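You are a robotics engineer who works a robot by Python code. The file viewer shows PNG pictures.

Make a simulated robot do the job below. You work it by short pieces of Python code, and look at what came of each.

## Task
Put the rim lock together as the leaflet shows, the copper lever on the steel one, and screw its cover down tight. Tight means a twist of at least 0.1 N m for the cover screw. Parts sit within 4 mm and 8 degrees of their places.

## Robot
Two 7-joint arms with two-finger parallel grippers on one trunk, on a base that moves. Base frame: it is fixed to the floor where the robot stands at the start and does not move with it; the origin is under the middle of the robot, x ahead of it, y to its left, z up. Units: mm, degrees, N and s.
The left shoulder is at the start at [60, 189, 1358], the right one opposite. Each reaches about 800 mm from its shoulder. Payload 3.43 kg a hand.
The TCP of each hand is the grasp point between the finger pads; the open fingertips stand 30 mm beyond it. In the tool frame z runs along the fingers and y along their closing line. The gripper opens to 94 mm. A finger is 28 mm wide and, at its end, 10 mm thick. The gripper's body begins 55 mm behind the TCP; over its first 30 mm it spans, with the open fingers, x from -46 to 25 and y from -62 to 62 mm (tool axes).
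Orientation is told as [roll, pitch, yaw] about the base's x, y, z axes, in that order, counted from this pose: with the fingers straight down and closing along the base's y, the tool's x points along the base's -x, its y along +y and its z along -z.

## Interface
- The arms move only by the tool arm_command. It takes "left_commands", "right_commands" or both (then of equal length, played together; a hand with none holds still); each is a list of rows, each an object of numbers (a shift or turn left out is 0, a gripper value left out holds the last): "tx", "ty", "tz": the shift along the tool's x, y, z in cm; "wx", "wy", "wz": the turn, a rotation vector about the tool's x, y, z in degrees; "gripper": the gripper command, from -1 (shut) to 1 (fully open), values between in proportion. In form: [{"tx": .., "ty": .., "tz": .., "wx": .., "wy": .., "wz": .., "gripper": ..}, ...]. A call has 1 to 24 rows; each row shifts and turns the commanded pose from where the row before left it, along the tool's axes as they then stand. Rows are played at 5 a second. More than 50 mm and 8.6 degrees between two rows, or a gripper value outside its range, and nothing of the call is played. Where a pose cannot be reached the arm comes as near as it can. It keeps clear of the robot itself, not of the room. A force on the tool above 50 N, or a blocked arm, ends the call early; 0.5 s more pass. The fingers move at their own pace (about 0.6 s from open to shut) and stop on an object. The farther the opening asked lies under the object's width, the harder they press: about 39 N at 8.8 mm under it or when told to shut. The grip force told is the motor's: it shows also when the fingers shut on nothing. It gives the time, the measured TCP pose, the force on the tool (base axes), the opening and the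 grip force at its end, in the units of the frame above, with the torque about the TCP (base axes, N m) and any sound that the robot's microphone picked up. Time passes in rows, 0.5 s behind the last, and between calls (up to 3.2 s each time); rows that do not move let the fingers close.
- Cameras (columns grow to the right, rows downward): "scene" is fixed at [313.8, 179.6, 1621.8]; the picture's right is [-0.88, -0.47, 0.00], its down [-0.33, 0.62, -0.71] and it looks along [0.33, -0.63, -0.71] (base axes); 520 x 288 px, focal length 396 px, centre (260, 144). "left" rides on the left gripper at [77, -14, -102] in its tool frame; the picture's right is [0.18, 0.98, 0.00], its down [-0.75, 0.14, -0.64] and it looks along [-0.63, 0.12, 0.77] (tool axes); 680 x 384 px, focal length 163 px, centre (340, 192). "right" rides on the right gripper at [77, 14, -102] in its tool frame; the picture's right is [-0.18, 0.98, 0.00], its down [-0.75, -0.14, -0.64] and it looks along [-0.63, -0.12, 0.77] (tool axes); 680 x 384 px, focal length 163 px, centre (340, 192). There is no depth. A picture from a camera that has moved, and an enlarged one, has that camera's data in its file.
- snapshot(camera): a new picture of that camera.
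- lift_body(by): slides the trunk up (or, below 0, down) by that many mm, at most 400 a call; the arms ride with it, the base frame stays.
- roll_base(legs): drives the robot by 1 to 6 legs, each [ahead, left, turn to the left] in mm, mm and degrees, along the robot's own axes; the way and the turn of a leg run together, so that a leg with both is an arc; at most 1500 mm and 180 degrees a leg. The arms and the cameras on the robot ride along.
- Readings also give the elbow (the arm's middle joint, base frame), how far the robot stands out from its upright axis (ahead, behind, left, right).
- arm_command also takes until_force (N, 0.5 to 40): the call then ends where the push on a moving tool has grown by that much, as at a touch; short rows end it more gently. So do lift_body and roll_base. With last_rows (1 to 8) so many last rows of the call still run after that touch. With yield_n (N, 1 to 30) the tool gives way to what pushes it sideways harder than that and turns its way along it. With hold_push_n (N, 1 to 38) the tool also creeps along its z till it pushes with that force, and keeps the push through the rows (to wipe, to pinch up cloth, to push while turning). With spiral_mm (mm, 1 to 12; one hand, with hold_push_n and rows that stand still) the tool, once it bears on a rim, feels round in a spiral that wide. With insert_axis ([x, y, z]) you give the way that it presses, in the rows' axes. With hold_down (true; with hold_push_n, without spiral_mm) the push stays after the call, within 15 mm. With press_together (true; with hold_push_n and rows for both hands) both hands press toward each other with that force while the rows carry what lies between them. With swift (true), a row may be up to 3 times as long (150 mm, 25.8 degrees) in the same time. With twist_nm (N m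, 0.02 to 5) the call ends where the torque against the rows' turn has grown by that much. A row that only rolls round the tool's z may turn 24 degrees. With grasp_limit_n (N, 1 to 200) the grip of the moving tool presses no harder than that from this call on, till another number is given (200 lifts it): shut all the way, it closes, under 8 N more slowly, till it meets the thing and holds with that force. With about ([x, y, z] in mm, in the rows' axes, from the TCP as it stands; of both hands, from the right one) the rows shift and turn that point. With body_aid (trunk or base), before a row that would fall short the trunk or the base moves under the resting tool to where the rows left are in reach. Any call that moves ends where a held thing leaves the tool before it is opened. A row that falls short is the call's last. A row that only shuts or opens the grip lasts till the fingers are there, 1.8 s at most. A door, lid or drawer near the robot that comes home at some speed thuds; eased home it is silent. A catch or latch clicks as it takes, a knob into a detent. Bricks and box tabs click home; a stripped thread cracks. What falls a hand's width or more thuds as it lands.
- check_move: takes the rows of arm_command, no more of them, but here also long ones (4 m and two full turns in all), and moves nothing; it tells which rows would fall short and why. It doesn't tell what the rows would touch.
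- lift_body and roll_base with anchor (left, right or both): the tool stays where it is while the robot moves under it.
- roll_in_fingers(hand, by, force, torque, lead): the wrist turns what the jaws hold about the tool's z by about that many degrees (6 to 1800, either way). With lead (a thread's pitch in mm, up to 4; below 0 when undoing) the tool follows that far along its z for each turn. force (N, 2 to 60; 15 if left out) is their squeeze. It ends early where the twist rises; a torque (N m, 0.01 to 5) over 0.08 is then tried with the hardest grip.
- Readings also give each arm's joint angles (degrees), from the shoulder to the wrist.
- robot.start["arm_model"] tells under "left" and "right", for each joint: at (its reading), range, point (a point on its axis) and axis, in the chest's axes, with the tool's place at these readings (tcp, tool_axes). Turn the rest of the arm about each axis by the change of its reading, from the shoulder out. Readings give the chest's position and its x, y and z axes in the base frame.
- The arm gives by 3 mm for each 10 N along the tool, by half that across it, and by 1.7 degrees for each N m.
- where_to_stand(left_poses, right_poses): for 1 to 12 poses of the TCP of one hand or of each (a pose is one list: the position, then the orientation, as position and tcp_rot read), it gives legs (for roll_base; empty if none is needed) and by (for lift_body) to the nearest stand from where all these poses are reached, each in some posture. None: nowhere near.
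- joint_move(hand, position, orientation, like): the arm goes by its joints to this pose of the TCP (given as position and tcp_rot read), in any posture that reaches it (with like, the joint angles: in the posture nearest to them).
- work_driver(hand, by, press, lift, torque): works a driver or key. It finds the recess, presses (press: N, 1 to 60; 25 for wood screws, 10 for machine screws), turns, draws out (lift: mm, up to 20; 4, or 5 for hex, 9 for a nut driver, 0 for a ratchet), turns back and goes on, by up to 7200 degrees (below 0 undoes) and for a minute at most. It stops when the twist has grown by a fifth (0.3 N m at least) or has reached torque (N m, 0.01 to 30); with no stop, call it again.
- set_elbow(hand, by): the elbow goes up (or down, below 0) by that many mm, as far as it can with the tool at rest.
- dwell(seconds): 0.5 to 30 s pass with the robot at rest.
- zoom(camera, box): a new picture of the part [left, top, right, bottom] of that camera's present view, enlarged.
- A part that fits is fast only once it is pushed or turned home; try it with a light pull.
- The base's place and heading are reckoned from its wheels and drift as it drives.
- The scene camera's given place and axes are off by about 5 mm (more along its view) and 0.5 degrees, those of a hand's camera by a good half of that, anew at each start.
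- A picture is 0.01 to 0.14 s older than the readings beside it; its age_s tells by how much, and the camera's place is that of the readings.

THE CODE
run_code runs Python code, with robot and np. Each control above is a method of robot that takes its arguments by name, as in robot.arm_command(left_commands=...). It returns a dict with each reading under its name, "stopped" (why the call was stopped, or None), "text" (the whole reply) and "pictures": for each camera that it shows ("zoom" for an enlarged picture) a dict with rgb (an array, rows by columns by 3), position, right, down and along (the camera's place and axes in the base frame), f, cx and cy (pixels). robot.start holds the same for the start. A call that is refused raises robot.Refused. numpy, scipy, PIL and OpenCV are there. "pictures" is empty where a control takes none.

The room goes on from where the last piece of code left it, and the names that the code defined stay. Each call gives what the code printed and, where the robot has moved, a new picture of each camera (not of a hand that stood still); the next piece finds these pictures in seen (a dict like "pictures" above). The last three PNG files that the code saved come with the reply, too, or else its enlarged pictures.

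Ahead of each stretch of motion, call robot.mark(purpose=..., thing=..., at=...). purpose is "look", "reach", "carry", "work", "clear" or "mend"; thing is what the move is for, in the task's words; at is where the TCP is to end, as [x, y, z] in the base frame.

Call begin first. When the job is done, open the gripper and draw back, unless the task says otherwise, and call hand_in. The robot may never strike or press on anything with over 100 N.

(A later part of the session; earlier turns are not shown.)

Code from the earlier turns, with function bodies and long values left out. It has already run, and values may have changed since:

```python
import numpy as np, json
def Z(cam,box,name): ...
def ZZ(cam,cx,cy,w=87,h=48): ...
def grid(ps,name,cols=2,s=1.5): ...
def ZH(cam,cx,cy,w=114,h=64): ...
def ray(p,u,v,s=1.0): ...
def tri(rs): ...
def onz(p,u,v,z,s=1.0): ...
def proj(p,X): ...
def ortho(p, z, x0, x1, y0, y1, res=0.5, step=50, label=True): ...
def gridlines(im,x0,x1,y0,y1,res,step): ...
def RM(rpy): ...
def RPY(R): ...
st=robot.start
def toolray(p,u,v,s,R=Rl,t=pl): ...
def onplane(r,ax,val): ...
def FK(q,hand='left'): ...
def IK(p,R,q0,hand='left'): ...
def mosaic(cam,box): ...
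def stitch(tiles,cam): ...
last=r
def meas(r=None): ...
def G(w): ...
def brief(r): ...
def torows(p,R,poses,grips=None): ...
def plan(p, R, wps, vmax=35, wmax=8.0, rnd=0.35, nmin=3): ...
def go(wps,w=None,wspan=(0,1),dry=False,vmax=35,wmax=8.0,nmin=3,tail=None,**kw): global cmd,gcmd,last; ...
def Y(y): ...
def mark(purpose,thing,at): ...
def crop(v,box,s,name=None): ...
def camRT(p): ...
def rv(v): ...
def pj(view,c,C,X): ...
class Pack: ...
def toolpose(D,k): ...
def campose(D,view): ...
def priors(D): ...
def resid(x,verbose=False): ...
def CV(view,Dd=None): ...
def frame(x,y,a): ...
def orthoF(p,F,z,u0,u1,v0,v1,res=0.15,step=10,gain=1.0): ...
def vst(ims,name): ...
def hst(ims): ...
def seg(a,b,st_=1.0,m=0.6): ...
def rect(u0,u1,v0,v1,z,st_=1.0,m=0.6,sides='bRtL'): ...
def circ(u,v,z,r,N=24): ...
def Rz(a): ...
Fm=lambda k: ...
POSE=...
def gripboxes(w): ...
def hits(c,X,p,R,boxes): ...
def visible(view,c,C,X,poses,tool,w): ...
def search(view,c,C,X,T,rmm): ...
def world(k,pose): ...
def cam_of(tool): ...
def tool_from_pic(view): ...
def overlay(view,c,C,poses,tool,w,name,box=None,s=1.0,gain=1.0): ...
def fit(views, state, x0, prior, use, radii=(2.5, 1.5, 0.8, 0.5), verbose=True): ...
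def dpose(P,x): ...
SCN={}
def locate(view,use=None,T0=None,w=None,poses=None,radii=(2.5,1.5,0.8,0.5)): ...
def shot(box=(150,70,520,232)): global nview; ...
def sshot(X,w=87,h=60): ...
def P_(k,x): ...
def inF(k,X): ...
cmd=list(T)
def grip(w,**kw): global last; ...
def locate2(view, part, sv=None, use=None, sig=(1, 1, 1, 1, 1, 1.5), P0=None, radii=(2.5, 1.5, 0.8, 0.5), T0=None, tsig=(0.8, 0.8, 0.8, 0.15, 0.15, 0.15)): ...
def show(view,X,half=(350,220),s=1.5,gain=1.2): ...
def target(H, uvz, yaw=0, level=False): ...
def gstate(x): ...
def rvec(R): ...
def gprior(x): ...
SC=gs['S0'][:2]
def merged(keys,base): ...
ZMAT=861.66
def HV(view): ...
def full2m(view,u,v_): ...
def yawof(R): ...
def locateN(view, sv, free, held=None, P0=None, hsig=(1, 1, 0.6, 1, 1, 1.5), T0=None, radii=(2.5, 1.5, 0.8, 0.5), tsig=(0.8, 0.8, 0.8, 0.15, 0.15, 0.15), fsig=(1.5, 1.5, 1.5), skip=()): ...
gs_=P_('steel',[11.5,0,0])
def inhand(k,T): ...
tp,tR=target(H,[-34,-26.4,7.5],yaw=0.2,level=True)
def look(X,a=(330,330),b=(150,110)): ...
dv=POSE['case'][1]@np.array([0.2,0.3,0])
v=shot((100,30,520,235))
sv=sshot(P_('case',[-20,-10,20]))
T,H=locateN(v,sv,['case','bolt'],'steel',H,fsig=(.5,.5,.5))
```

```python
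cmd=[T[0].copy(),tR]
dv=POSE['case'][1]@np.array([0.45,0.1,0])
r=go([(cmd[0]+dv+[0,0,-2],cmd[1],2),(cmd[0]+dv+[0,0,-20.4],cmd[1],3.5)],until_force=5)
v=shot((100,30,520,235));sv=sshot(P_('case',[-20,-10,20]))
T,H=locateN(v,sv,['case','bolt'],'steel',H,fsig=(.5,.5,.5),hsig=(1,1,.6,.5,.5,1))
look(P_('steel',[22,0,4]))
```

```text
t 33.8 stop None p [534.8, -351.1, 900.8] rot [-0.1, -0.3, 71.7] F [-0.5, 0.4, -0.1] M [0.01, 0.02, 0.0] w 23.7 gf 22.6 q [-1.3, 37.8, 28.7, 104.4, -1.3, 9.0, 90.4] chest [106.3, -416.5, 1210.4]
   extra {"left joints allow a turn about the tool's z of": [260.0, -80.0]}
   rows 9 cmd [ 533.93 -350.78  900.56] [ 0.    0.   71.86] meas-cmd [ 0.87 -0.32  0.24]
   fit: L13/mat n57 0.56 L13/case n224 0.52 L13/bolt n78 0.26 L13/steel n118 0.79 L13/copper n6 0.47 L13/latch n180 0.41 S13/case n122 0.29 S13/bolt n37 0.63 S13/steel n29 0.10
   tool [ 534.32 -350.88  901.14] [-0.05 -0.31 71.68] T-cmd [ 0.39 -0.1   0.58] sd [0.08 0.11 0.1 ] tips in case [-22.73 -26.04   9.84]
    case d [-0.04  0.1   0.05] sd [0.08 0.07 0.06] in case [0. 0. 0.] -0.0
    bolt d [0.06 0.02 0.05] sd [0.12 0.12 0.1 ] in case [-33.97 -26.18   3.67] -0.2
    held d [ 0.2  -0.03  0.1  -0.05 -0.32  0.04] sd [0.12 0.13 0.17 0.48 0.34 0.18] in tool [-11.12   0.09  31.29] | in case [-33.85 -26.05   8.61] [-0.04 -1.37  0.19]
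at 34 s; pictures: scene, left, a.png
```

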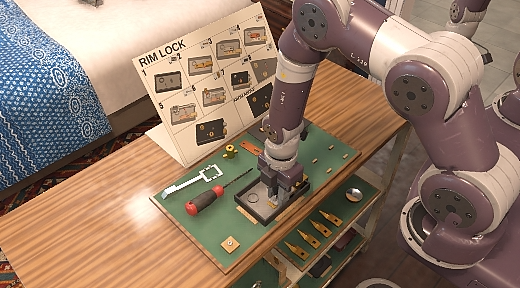

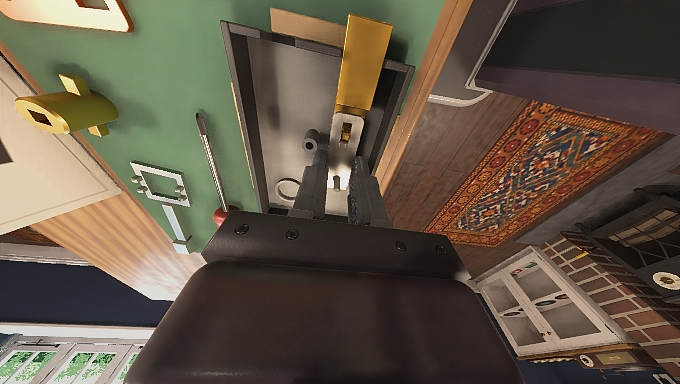

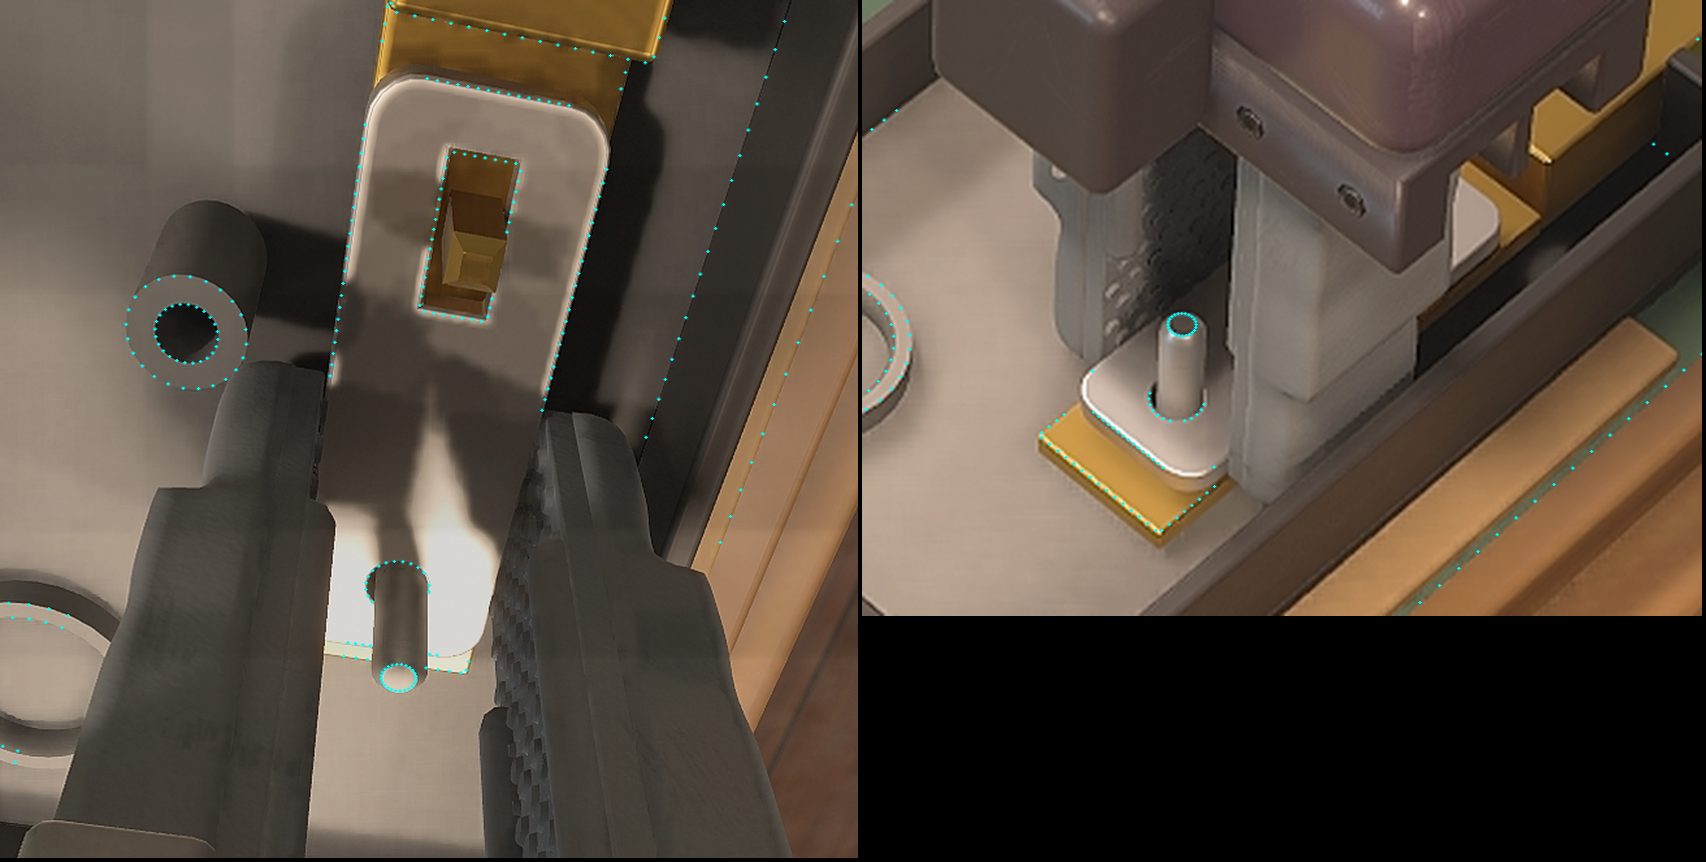

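```python
sc=dict(st['pictures']['scene']);sc.update(position=SC[0],right=SC[1][:,0],down=SC[1][:,1],along=SC[1][:,2])
bl=onz(sc,186,167.5,851);o,dd=ray(sc,131,57);uax=POSE['mat'][1][:,0];tl=o+dd*((bl-o)@uax)/(dd@uax);print('leaflet',inF('case',bl),inF('case',tl))
gc=P_('copper',[9,0,0]);gc[2]=ZMAT+30.55;yc=yawof(POSE['copper'][1])-180
for sx in(-14,14): print('finger corner in cover frame',inF('cover',gc+Y(yc)@[sx,-14-10.8,30]))
mark('carry','steel lever',cmd[0]+[0,0,-0.7])
r=go([(cmd[0]+POSE['case'][1]@[0,0.2,-0.7],cmd[1])],nmin=1,tail=[{'gripper':G(27.0)}])
mark('reach','copper lever',gc)
go([(cmd[0]+[0,0,38],cmd[1],14),(gc+[0,0,48],Y(yc)),(gc+[0,0,21],Y(yc),14)],w=31,wspan=(0.4,1))
POSE['steel']=(P_('case',[-34,-26.2,7.5]),POSE['case'][1])
v=shot((130,0,620,235));sv=sshot(P_('case',[30,70,0]),150,120)
T,_=locateN(v,sv,['case','bolt','steel','copper','cover'],fsig=(.7,.7,.7))
print(inF('copper',T[0]),T[0][2]-30-ZMAT)
vst([show(v,gc+[0,0,-30],(600,330),1),show(sv,P_('steel',[30,0,5]),(200,110),2.8)],'a.png')
```

```text
leaflet [-109.04  221.95  -10.3 ] [-110.12  371.39  256.12]
finger corner in cover frame [-103.09   33.84  -12.76]
finger corner in cover frame [-100.58    5.96  -12.76]
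t 35.1 stop None p [533.3, -351.6, 899.8] rot [0.0, -0.2, 71.7] F [-0.6, -0.9, 0.5] M [0.0, 0.02, 0.02] w 27.2 gf 0.0 q [-1.3, 38.0, 28.7, 104.3, -1.2, 8.9, 90.3] chest [106.3, -416.5, 1210.3]
   extra {"left joints allow a turn about the tool's z of": [260.0, -80.0]}
   rows 4 cmd [ 534.12 -350.84  899.86] [ 0.    0.   71.86] meas-cmd [-0.82 -0.76 -0.06]
t 39.2 stop None p [687.3, -478.0, 913.2] rot [0.3, 0.3, -12.5] F [0.5, 0.1, -0.3] M [-0.01, 0.0, 0.01] w 31.4 gf 0.0 q [-9.5, 66.4, 8.0, 60.2, -0.1, 45.7, 13.1] chest [105.9, -418.3, 1210.6]
   extra {"left joints allow a turn about the tool's z of": [180.0, -160.0]}
   rows 18 cmd [ 688.45 -477.03  913.21] [  0.     0.   -12.42] meas-cmd [-1.15 -0.97 -0.01]
   fit: L14/mat n59 0.19 L14/case n36 1.19 L14/copper n187 0.40 L14/latch n230 0.67 L14/cover n172 0.80 S14/case n215 0.18 S14/bolt n155 0.22 S14/steel n163 0.16 S14/copper n132 0.26 S14/cover n178 0.19
   tool [ 687.91 -477.53  913.09] [  0.32   0.23 -12.49] T-cmd [-0.54 -0.5  -0.12] sd [0.08 0.08 0.07] tips in case [ 51.72 158.86  21.79]
    case d [-0.32 -0.23  0.3 ] sd [0.07 0.07 0.08] in case [0. 0. 0.] -0.0
    bolt d [-0.34 -0.53  0.59] sd [0.11 0.09 0.09] in case [-34.12 -26.3    3.67] 0.09
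    steel d [ 0.12 -0.27  0.29] sd [0.09 0.1  0.18] in case [-33.7  -26.06   7.5 ] -0.01
    copper d [0.09 0.24 0.15] sd [0.08 0.09 0.12] in case [ 50.66 168.25  -0.1 ] -84.65
    cover d [-0.06 -0.06  0.07] sd [0.08 0.08 0.06] in case [177.72 141.72  13.67] 0.12
[ 9.33  0.35 51.89] 21.428619849926577
at 39 s; pictures: scene, left, a.png
```

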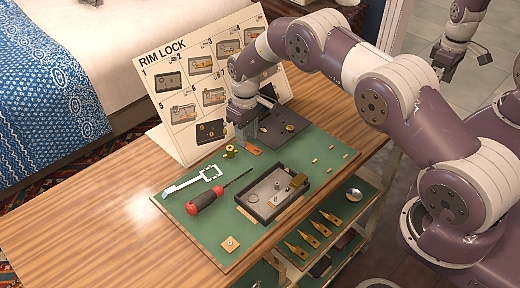

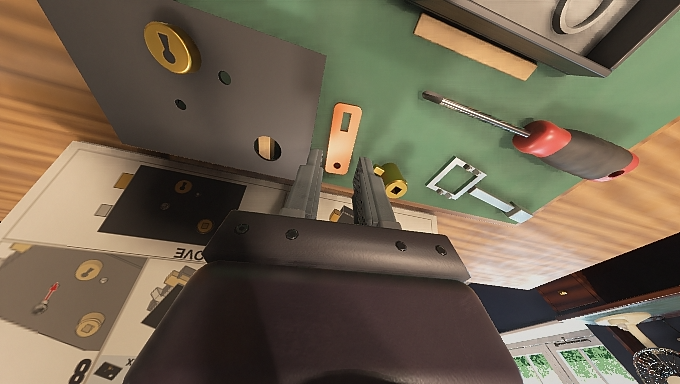

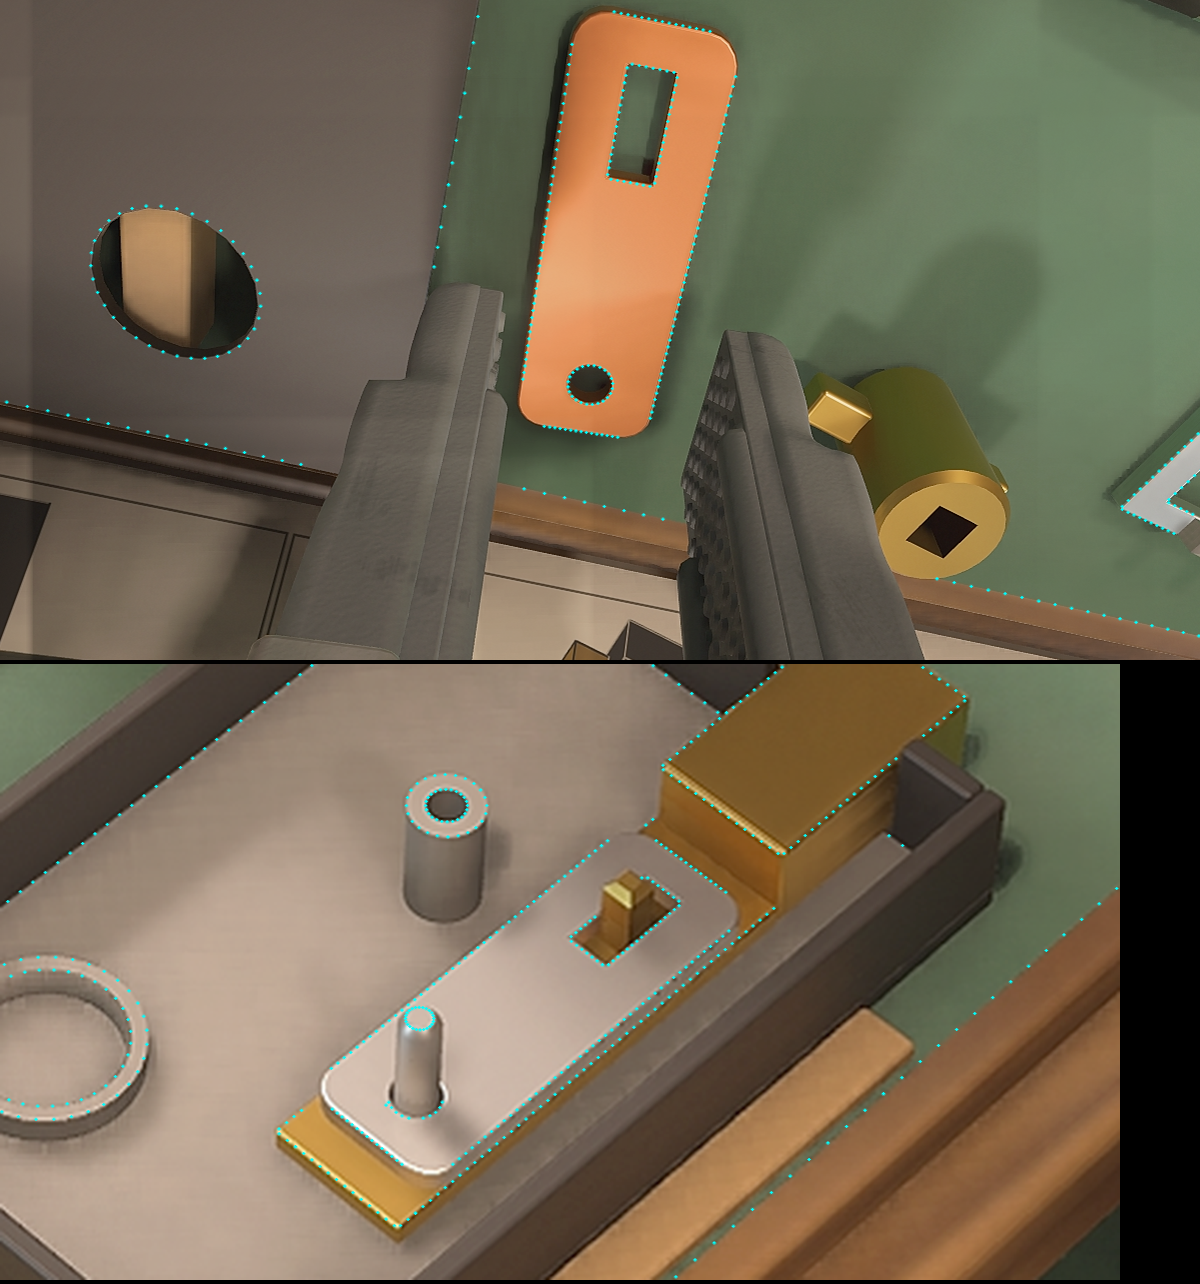

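```python
gc=P_('copper',[7,-0.9,0]);gc[2]=ZMAT+30.65
print(inF('cover',gc+Y(yc)@[14,-14-10.8,30]))
Rc=Y(yawof(POSE['copper'][1])-180)@T[1].T@cmd[1]
o=cmd[0]-T[0]
mark('reach','copper lever',gc)
r=go([(gc+o+[0,0,18],Rc,2.5),(gc+o,Rc,5)],w=28,until_force=5)
v=shot((130,0,620,235));sv=sshot(P_('case',[30,70,0]),150,120)
T,_=locateN(v,sv,['copper','cover'],fsig=(.7,.7,.7))
print(inF('copper',T[0]),T[0][2]-30-ZMAT)
vst([show(v,gc+[0,0,-30],(500,400),1)],'a.png')
```

```text
[-101.32    8.    -12.66]
t 40.9 stop None p [691.8, -476.9, 892.2] rot [-0.2, -0.1, -12.5] F [0.2, -0.3, 0.9] M [0.04, 0.01, 0.0] w 28.3 gf 0.0 q [-9.2, 69.5, 8.0, 57.8, 0.3, 44.5, 12.6] chest [106.0, -418.3, 1210.5]
   extra {"left joints allow a turn about the tool's z of": [180.0, -160.0]}
   rows 8 cmd [ 690.99 -476.31  892.43] [ -0.32  -0.23 -12.19] meas-cmd [ 0.81 -0.59 -0.23]
   fit: L15/mat n50 0.26 L15/case n10 2.06 L15/copper n180 0.45 L15/latch n209 0.53 L15/cover n165 1.16 S15/copper n126 0.22 S15/cover n153 0.11
   tool [ 690.76 -476.64  892.66] [ -0.05   0.07 -12.55] T-cmd [-0.24 -0.33  0.23] sd [0.08 0.07 0.06] tips in case [ 50.19 161.4    1.36]
    copper d [-0.01 -0.04 -0.04] sd [0.08 0.09 0.12] in case [ 50.62 168.26  -0.1 ] -84.69
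    cover d [ 0.02 -0.06 -0.05] sd [0.08 0.09 0.07] in case [177.73 141.66  13.67] 0.07
[ 6.75 -1.08 31.46] 0.997713039403834
at 41 s; pictures: scene, left, a.png
```

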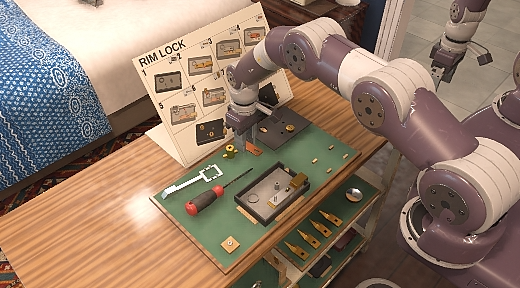

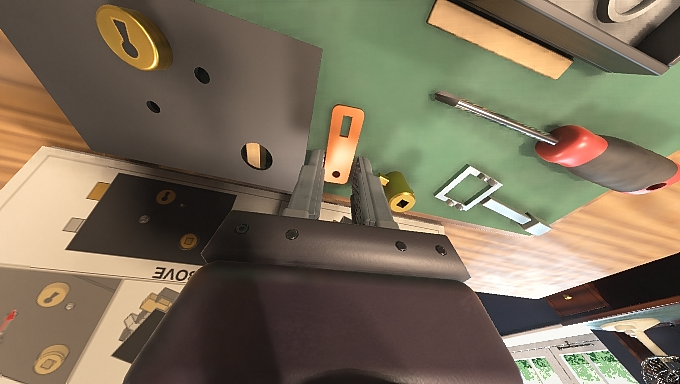

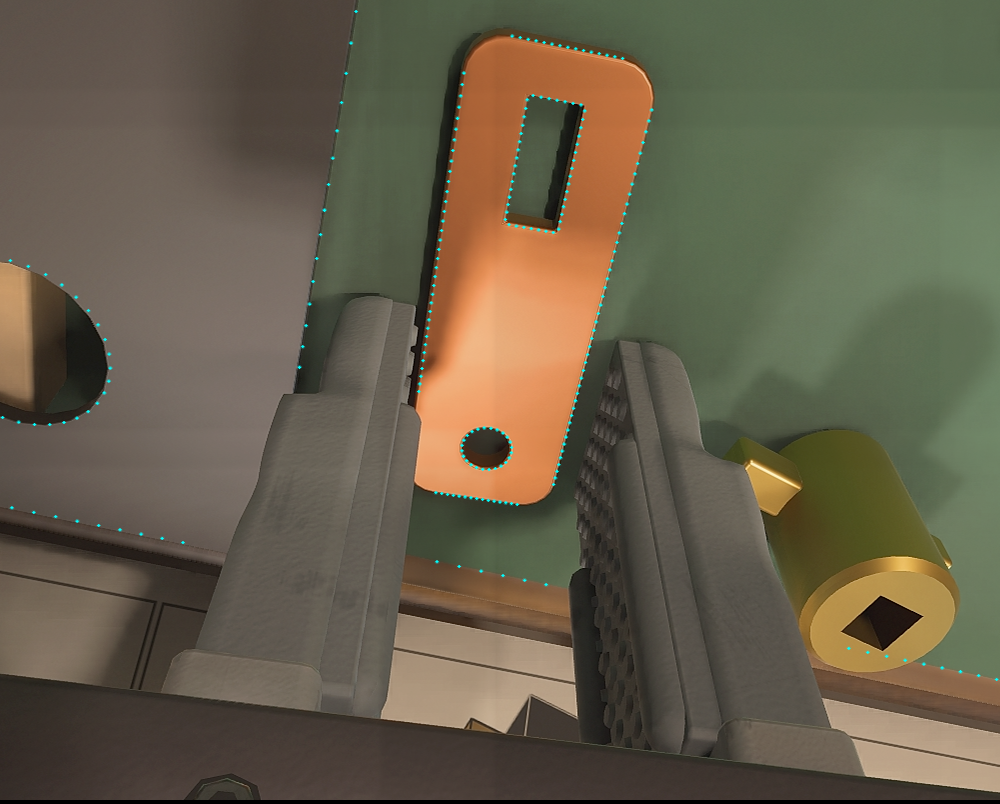

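```python
go([(cmd[0]+[0,0,-0.35],cmd[1])],nmin=1,tail=[{'gripper':-1}])
v=shot((130,0,620,235));sv=sshot(P_('case',[30,70,0]),150,120)
H0=inhand('copper',T);H0[0][1]=0
T,H=locateN(v,sv,[],'copper',H0,hsig=(1,1,.6,.5,.5,1))
assert 22.5<last['left_width']<25 and abs(H[0][2]-31.3)<1
tp,tR=target(H,[-34,-26.3,11.5],yaw=0.1,level=True);print(tp,RPY(tR))
mark('carry','copper lever',tp)
go([(cmd[0]+[0,0,46],cmd[1],18),(tp+[0,0,38],tR),(tp+[0,0,20.3],tR,9)])
v=shot((100,30,520,235));sv=sshot(P_('case',[-20,-10,20]))
T,H=locateN(v,sv,['case','bolt'],'copper',H,fsig=(.5,.5,.5),hsig=(1,1,.6,.5,.5,1),skip=['steel'])
look(P_('copper',[22,0,4]))
```

```text
t 42.1 stop None p [691.7, -477.0, 892.1] rot [-0.1, -0.1, -12.1] F [-0.5, 1.1, 2.9] M [0.11, 0.06, -0.02] w 23.7 gf 24.5 q [-9.2, 69.5, 8.1, 57.9, 0.1, 44.3, 13.1] chest [105.9, -418.4, 1210.6]
   extra {'left_mean force': [-0.01, -0.35, 2.56], 'right_mean force': [0.3, 0.25, 0.08], "left joints allow a turn about the tool's z of": [180.0, -160.0]}
   rows 4 cmd [ 690.99 -476.31  892.08] [ -0.32  -0.23 -12.19] meas-cmd [ 0.71 -0.69  0.02]
   fit: L16/mat n47 0.17 L16/case n11 0.56 L16/copper n146 0.43 L16/latch n221 0.56 L16/cover n159 0.95 S16/copper n108 0.34
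   tool [ 690.77 -476.75  892.49] [  0.05  -0.1  -12.07] T-cmd [-0.22 -0.44  0.41] sd [0.06 0.06 0.06] tips in case [ 50.23 161.54   1.19]
    held d [ 0.18 -0.08 -0.06  0.19 -0.25 -0.51] sd [0.09 0.12 0.15 0.43 0.19 0.16] in tool [-6.61  0.08 31.51] | in case [ 49.51 168.11  -0.31] [  0.09  -0.08 -84.73]
[ 535.4  -345.96  904.31] [ 0.    0.   72.76]
t 46.0 stop None p [537.0, -346.1, 924.7] rot [0.0, -0.2, 72.8] F [-0.2, -0.2, -0.7] M [0.02, -0.03, 0.0] w 23.7 gf 24.0 q [-0.4, 32.6, 30.0, 105.0, -0.6, 12.3, 89.8] chest [106.2, -416.2, 1209.8]
   extra {"left joints allow a turn about the tool's z of": [260.0, -80.0]}
   rows 18 cmd [ 535.4  -345.96  924.61] [ 0.    0.   72.76] meas-cmd [ 1.6  -0.14  0.09]
   fit: L17/mat n71 0.56 L17/case n207 0.40 L17/bolt n68 0.38 L17/copper n148 0.69 L17/latch n210 0.46 S17/case n107 0.22 S17/bolt n107 0.17 S17/copper n32 0.22
   tool [ 535.86 -345.99  924.63] [-0.06 -0.22 72.76] T-cmd [ 0.46 -0.03  0.02] sd [0.08 0.12 0.12] tips in case [-27.61 -25.65  33.33]
    case d [-0.02 -0.03  0.04] sd [0.09 0.06 0.06] in case [0. 0. 0.] -0.0
    bolt d [ 0.04 -0.03 -0.17] sd [0.11 0.09 0.09] in case [-34.08 -26.27   3.67] -0.11
    held d [ 0.64  0.08  0.75 -0.03 -0.27  0.21] sd [0.12 0.11 0.16 0.48 0.38 0.17] in tool [-5.97  0.   30.76] | in case [-33.59 -25.69  32.59] [ 0.16 -0.23  0.27]
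at 46 s; pictures: scene, left, a.png
```

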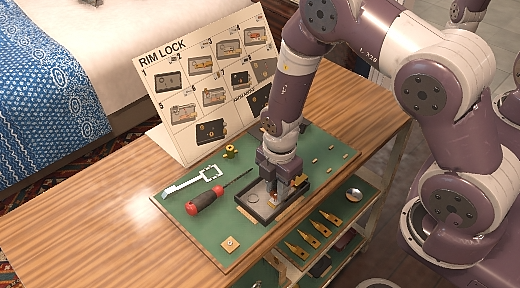

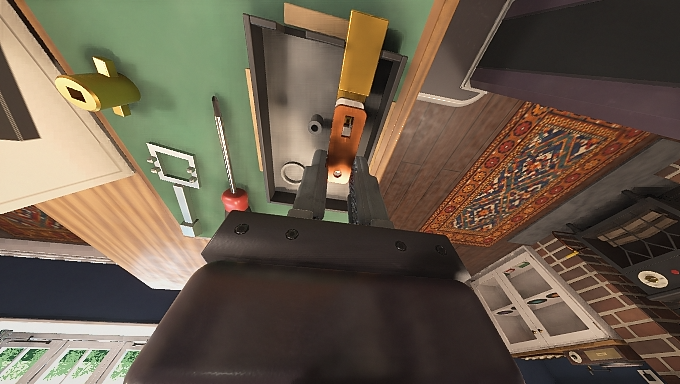

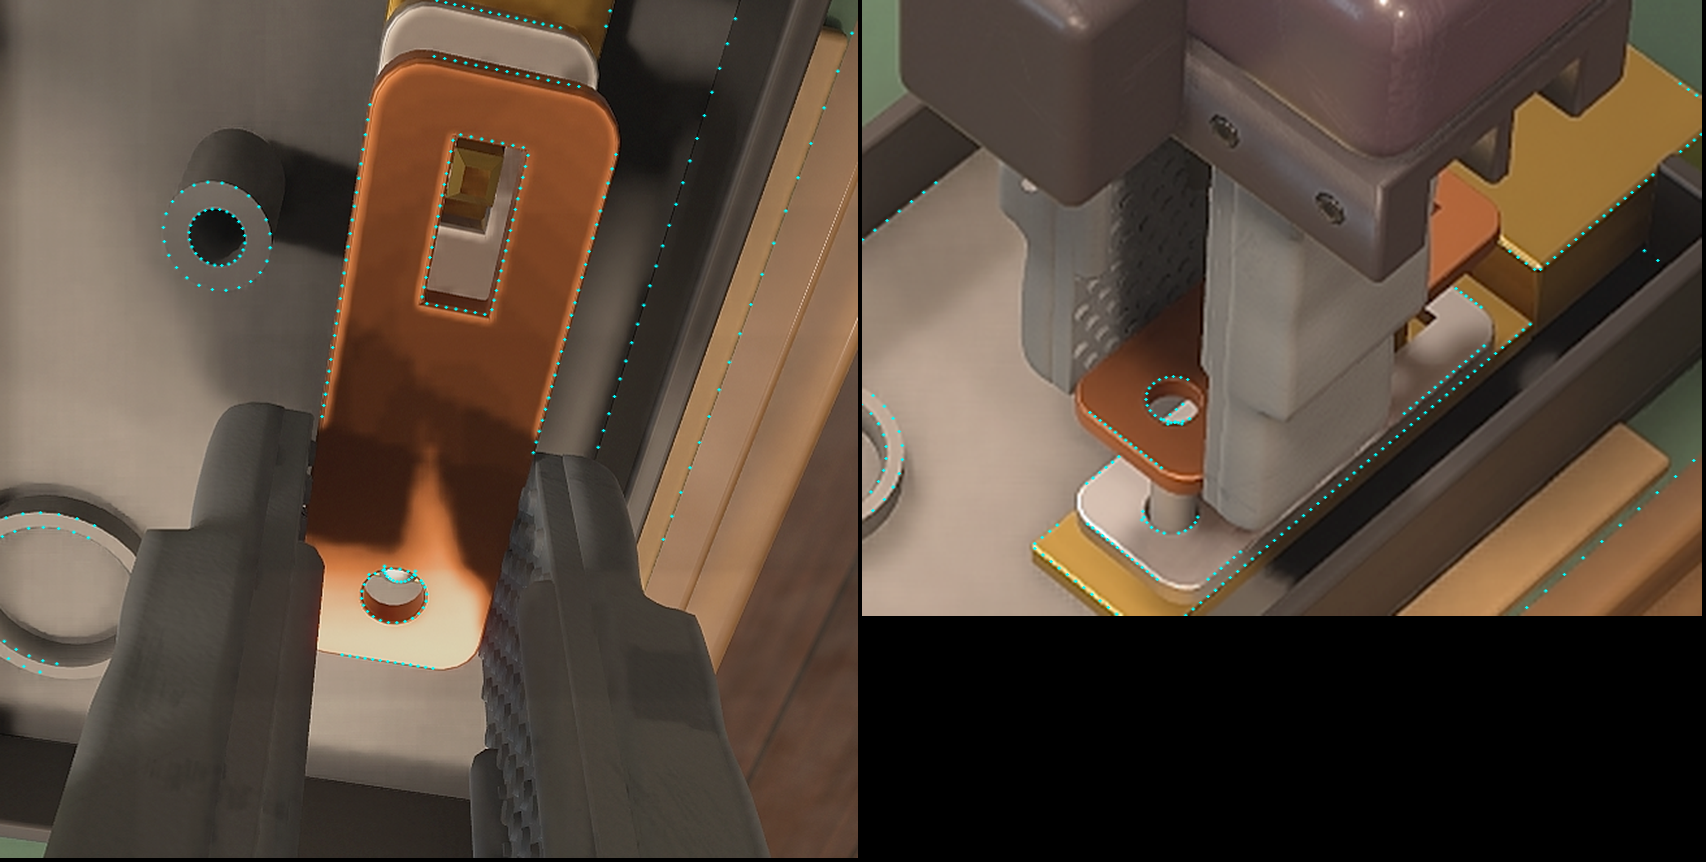

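```python
dv=POSE['case'][1]@np.array([-0.1,-0.6,0])
r=go([(cmd[0]+dv+[0,0,-1.2],cmd[1],1.2),(cmd[0]+dv+[0,0,-6],cmd[1],3),(cmd[0]+dv+[0,0,-20.2],cmd[1],4)],until_force=5)
v=shot((100,30,520,235));sv=sshot(P_('case',[-20,-10,20]))
T,H=locateN(v,sv,['case','bolt'],'copper',H,fsig=(.5,.5,.5),hsig=(1,1,.6,.5,.5,1),skip=['steel'])
look(P_('copper',[22,0,4]))
```

```text
t 48.1 stop None p [535.4, -344.7, 903.8] rot [0.0, -0.1, 72.7] F [0.3, -0.1, -0.3] M [0.02, 0.01, 0.0] w 23.7 gf 24.0 q [-0.3, 35.7, 31.1, 103.1, -0.6, 10.0, 89.7] chest [106.3, -416.3, 1209.8]
   extra {"left joints allow a turn about the tool's z of": [260.0, -80.0]}
   rows 9 cmd [ 534.86 -345.69  904.41] [ 0.    0.   72.76] meas-cmd [ 0.54  0.99 -0.61]
   fit: L18/mat n59 0.38 L18/case n208 0.53 L18/bolt n70 0.48 L18/copper n133 0.74 L18/latch n211 0.75 S18/case n108 0.22 S18/bolt n50 0.34 S18/copper n22 0.15
   tool [ 535.08 -345.38  904.45] [-0.08 -0.12 72.75] T-cmd [0.22 0.31 0.04] sd [0.08 0.11 0.1 ] tips in case [-27.93 -26.54  13.15]
    case d [ 0.01 -0.    0.04] sd [0.09 0.07 0.06] in case [0. 0. 0.] -0.0
    bolt d [-0.01  0.03 -0.03] sd [0.11 0.14 0.12] in case [-34.12 -26.21   3.67] -0.19
    held d [-0.05  0.05  0.07 -0.07 -0.53 -0.04] sd [0.13 0.14 0.19 0.48 0.37 0.2 ] in tool [-6.03 -0.05 30.69] | in case [-33.96 -26.53  12.47] [ 0.12 -0.86  0.18]
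at 48 s; pictures: scene, left, a.png
```

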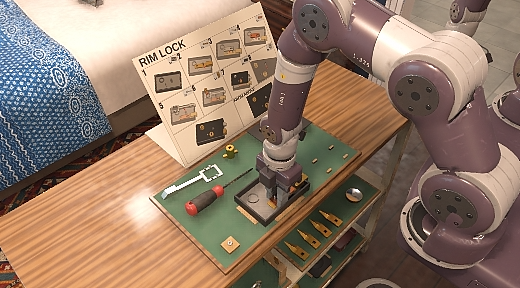

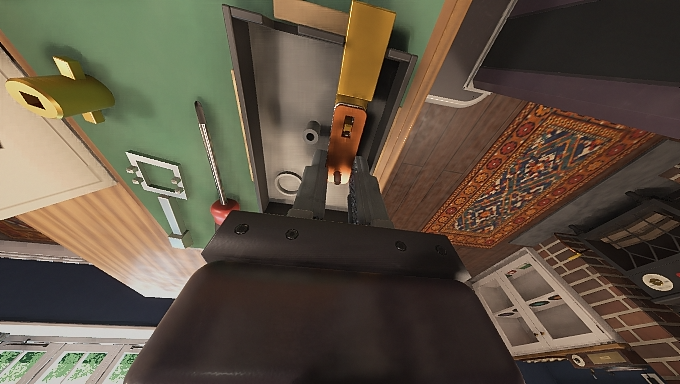

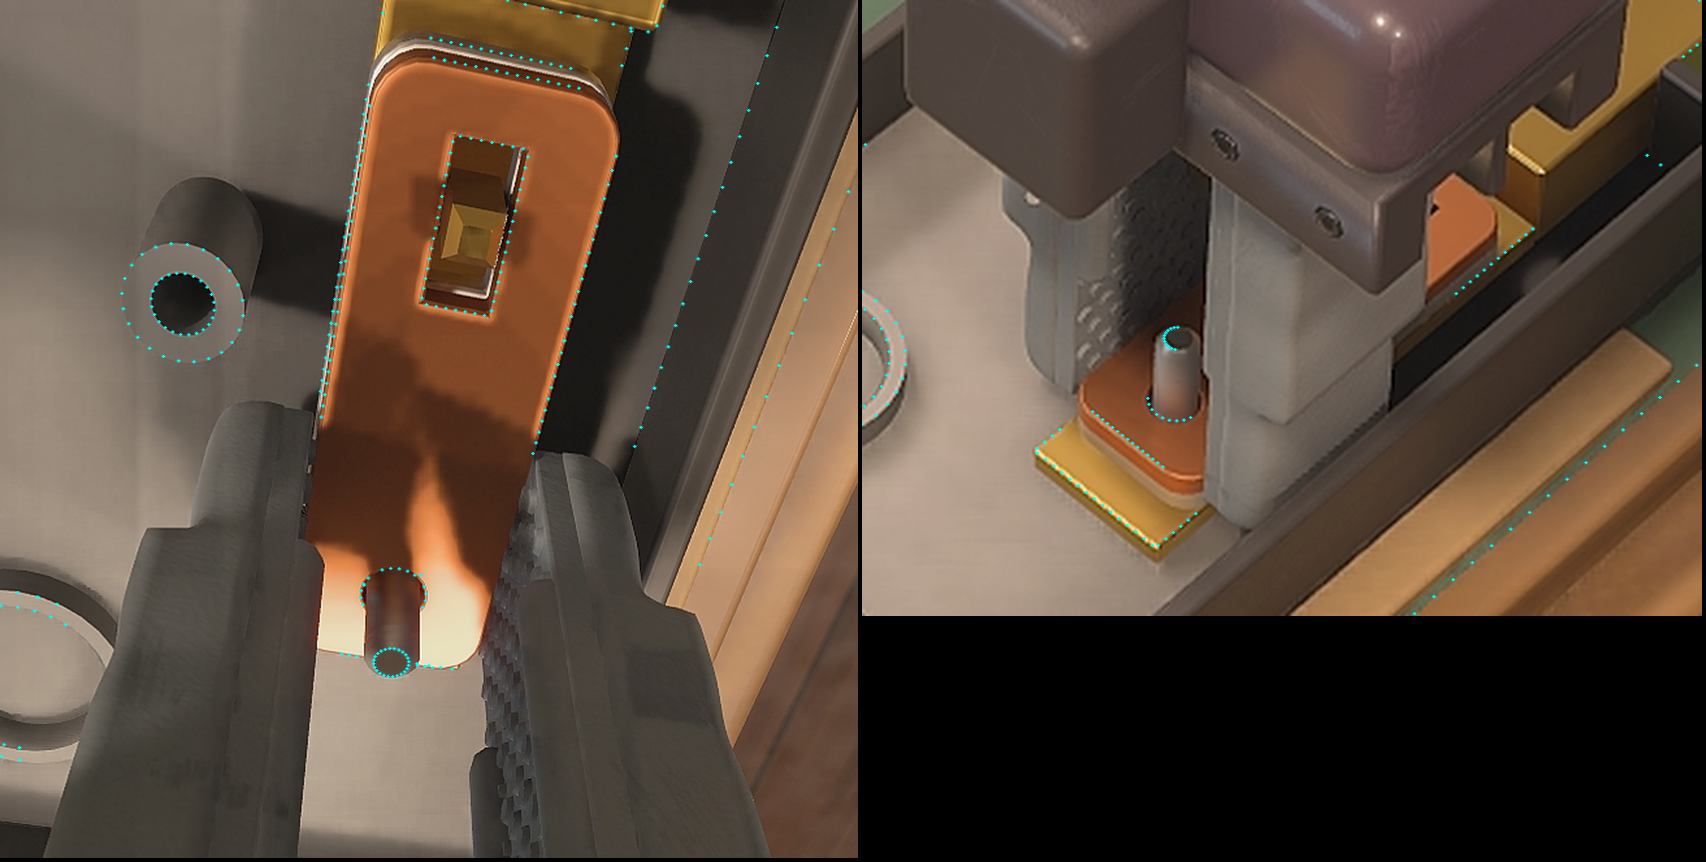

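```python
mark('carry','copper lever',cmd[0]+[0,0,-0.7])
r=go([(cmd[0]+POSE['case'][1]@[0,0.4,-0.7],cmd[1])],nmin=1,tail=[{'gripper':G(27.0)}])
gl=P_('latch',[40,0,0]);gl[2]=ZMAT+31.5;yl=yawof(POSE['latch'][1])
mark('reach','latch',gl)
go([(cmd[0]+[0,0,42],cmd[1],14),(gl+[0,0,52],Y(yl)),(gl+[0,0,14],Y(yl),14)],w=22,wspan=(0.4,1))
POSE['copper']=(P_('case',[-34,-26.3,11.5]),POSE['case'][1])
v=shot((130,0,620,235));sv=sshot(P_('case',[-70,80,0]),160,110)
T,_=locateN(v,sv,['case','bolt','copper','latch'],fsig=(.7,.7,.7),skip=['steel'])
print(inF('latch',T[0]),T[0][2]-30-ZMAT)
vst([show(v,gl+[0,0,-30],(600,400),1),show(sv,P_('steel',[30,0,5]),(200,110),2.8)],'a.png')
```

```text
t 49.6 stop None p [536.4, -345.6, 905.0] rot [0.0, -0.1, 72.7] F [-0.2, -0.2, 0.1] M [0.01, -0.01, -0.03] w 27.5 gf 0.2 q [-0.4, 35.8, 31.1, 103.0, -0.5, 10.1, 89.6] chest [106.3, -416.4, 1209.8]
   extra {"left joints allow a turn about the tool's z of": [260.0, -80.0]}
   rows 4 cmd [ 535.24 -345.81  903.71] [ 0.    0.   72.76] meas-cmd [1.16 0.21 1.29]
t 52.8 stop None p [740.3, -312.3, 905.9] rot [-0.1, 0.0, 61.8] F [-0.5, 0.1, -0.1] M [-0.01, -0.02, 0.03] w 22.4 gf 0.0 q [9.5, 67.1, 9.5, 57.5, 0.1, 45.8, 68.3] chest [106.2, -416.1, 1209.3]
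   extra {"left joints allow a turn about the tool's z of": [240.0, -100.0]}
   rows 14 cmd [ 739.44 -312.79  907.16] [ 0.    0.   61.89] meas-cmd [ 0.86  0.49 -1.26]
   fit: L19/mat n85 0.25 L19/case n58 1.00 L19/bolt n14 0.53 L19/latch n217 0.77 S19/case n216 0.13 S19/bolt n153 0.18 S19/copper n170 0.11 S19/latch n210 0.24
   tool [ 739.19 -311.9   907.58] [-0.39  0.08 61.85] T-cmd [-0.25  0.89  0.42] sd [0.09 0.1  0.16] tips in case [-121.29  158.19   16.28]
    case d [ 0.07 -0.04 -0.  ] sd [0.06 0.07 0.08] in case [0. 0. 0.] 0.0
    bolt d [0.2  0.13 0.08] sd [0.1  0.09 0.08] in case [-33.98 -26.05   3.67] -0.1
    copper d [0.31 0.48 0.12] sd [0.1  0.09 0.16] in case [-33.76 -25.78  11.5 ] 0.13
    latch d [ 0.13 -0.04 -0.04] sd [0.07 0.07 0.05] in case [-81.39 151.22  -0.18] 169.38
[40.54  0.71 46.46] 15.920558504378278
at 53 s; pictures: scene, left, a.png
```

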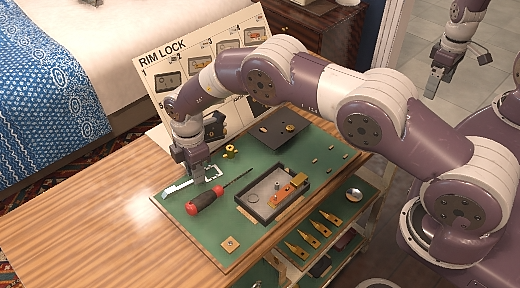

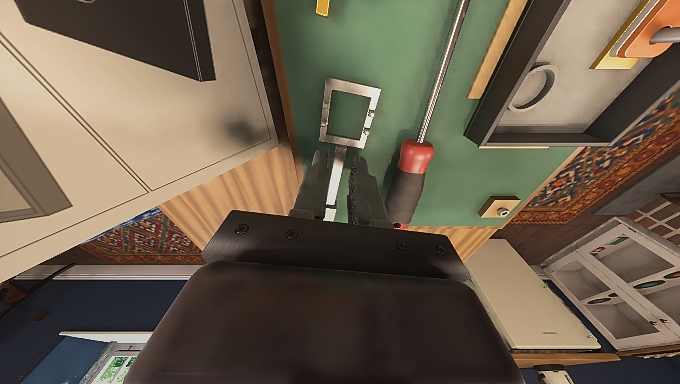

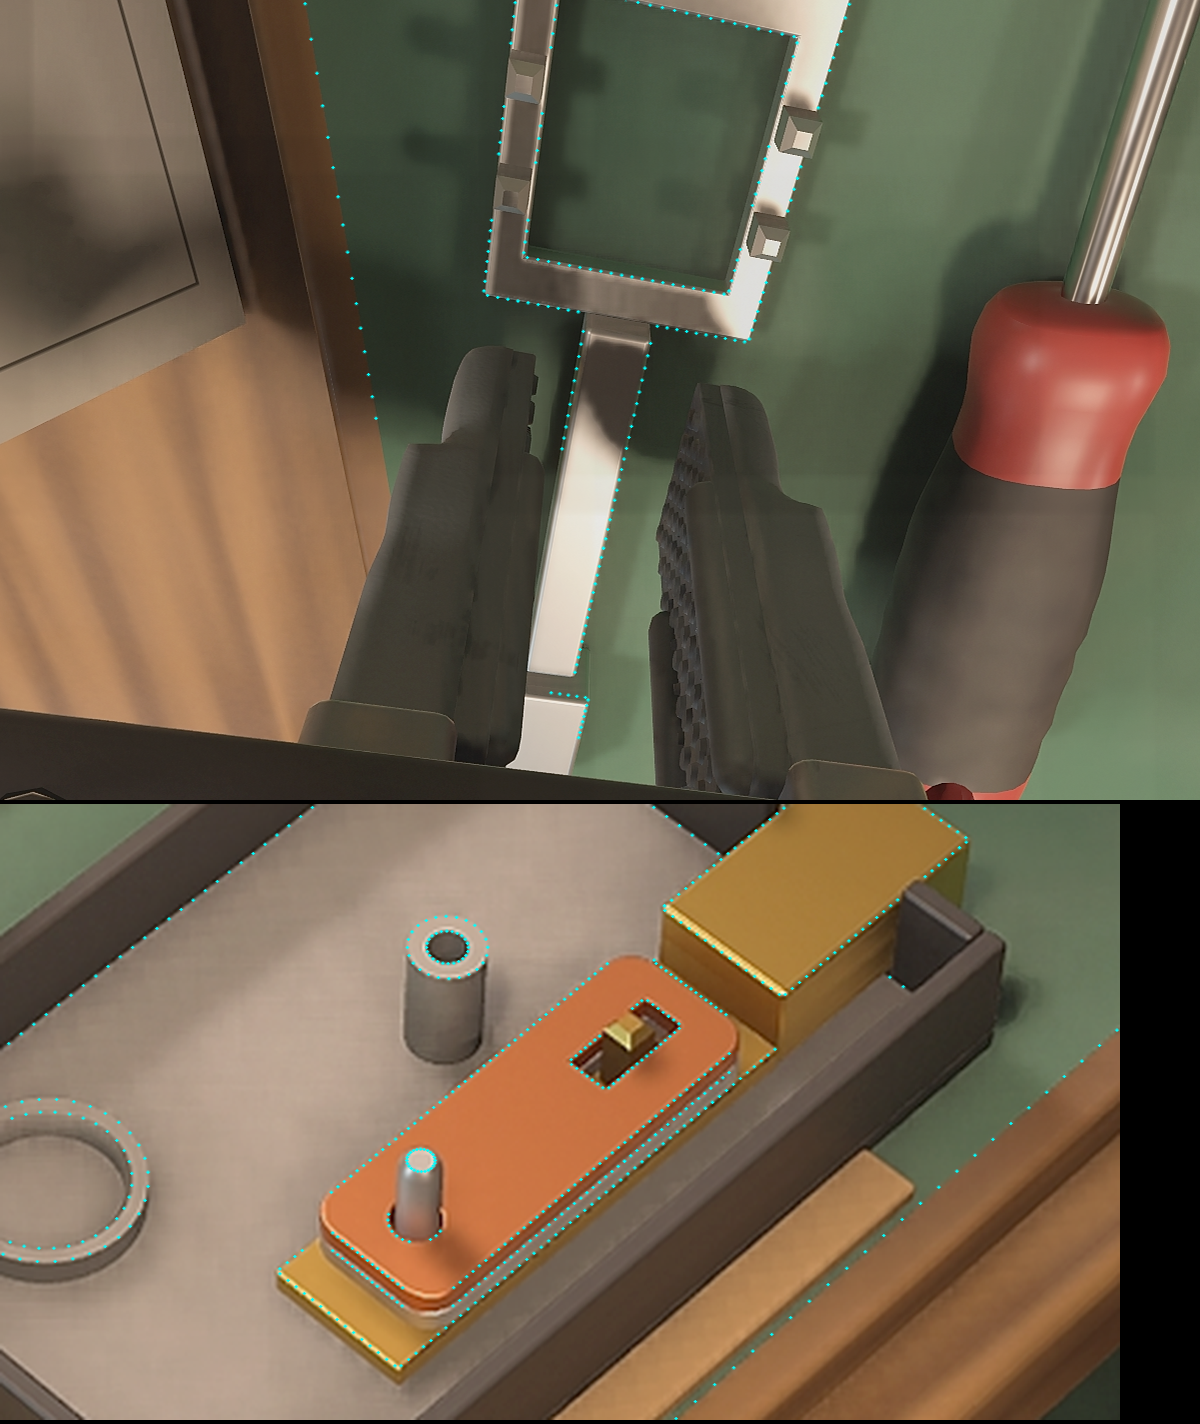

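```python
gl=P_('latch',[40,0,0]);gl[2]=ZMAT+31.6
r=go([(cmd[0]+gl-T[0],cmd[1])],vmax=6,tail=[{'gripper':-1}],grasp_limit_n=200)
v=shot((130,0,620,235));sv=sshot(P_('case',[-70,80,0]),160,110)
H0=inhand('latch',(gl,T[1]))
T,H=locateN(v,sv,[],'latch',H0,hsig=(1,1,.6,.5,.5,1))
FLt=(POSE['latch'][0],POSE['latch'][1])
vst([orthoF(HV('L19'),(SCN['L19']['latch']),5.5,-30,130,-24,24,0.12),orthoF(HV('L14'),SCN['L19']['latch'],10.2,-30,140,-12,12,0.12),orthoF(HV('L14'),SCN['L19']['latch'],16,-30,140,-12,12,0.12),orthoF(HV('S0'),SCN['L19']['latch'],16,-30,140,-12,12,0.12),orthoF(HV('L19'),SCN['L19']['latch'],10.2,-30,140,-12,12,0.12)],'a.png')
```

```text
t 54.5 stop None p [740.2, -312.6, 891.4] rot [-0.1, 0.0, 61.8] F [0.3, -0.7, -0.2] M [-0.01, 0.0, -0.01] w 9.2 gf 38.5 q [9.3, 69.0, 9.5, 56.2, 0.1, 45.0, 68.5] chest [106.3, -416.0, 1209.2]
   extra {"left joints allow a turn about the tool's z of": [240.0, -100.0]}
   rows 6 cmd [ 739.82 -313.6   892.84] [ 0.    0.   61.89] meas-cmd [ 0.38  1.   -1.44]
   fit: L20/mat n62 0.18 L20/case n44 0.95 L20/latch n155 0.79 S20/latch n187 0.16
   tool [ 739.49 -313.72  893.36] [-0.2   0.02 61.71] T-cmd [-0.33 -0.12  0.52] sd [0.13 0.16 0.24] tips in case [-119.69  158.92    2.06]
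    held d [ 0.51 -0.33 -0.63  0.36  0.36  0.04] sd [0.07 0.06 0.15 0.31 0.16 0.12] in tool [39.44 -0.1  32.83] | in case [-80.92 151.68  -0.76] [  0.55   0.29 169.29]
at 55 s; pictures: scene, left, a.png
```

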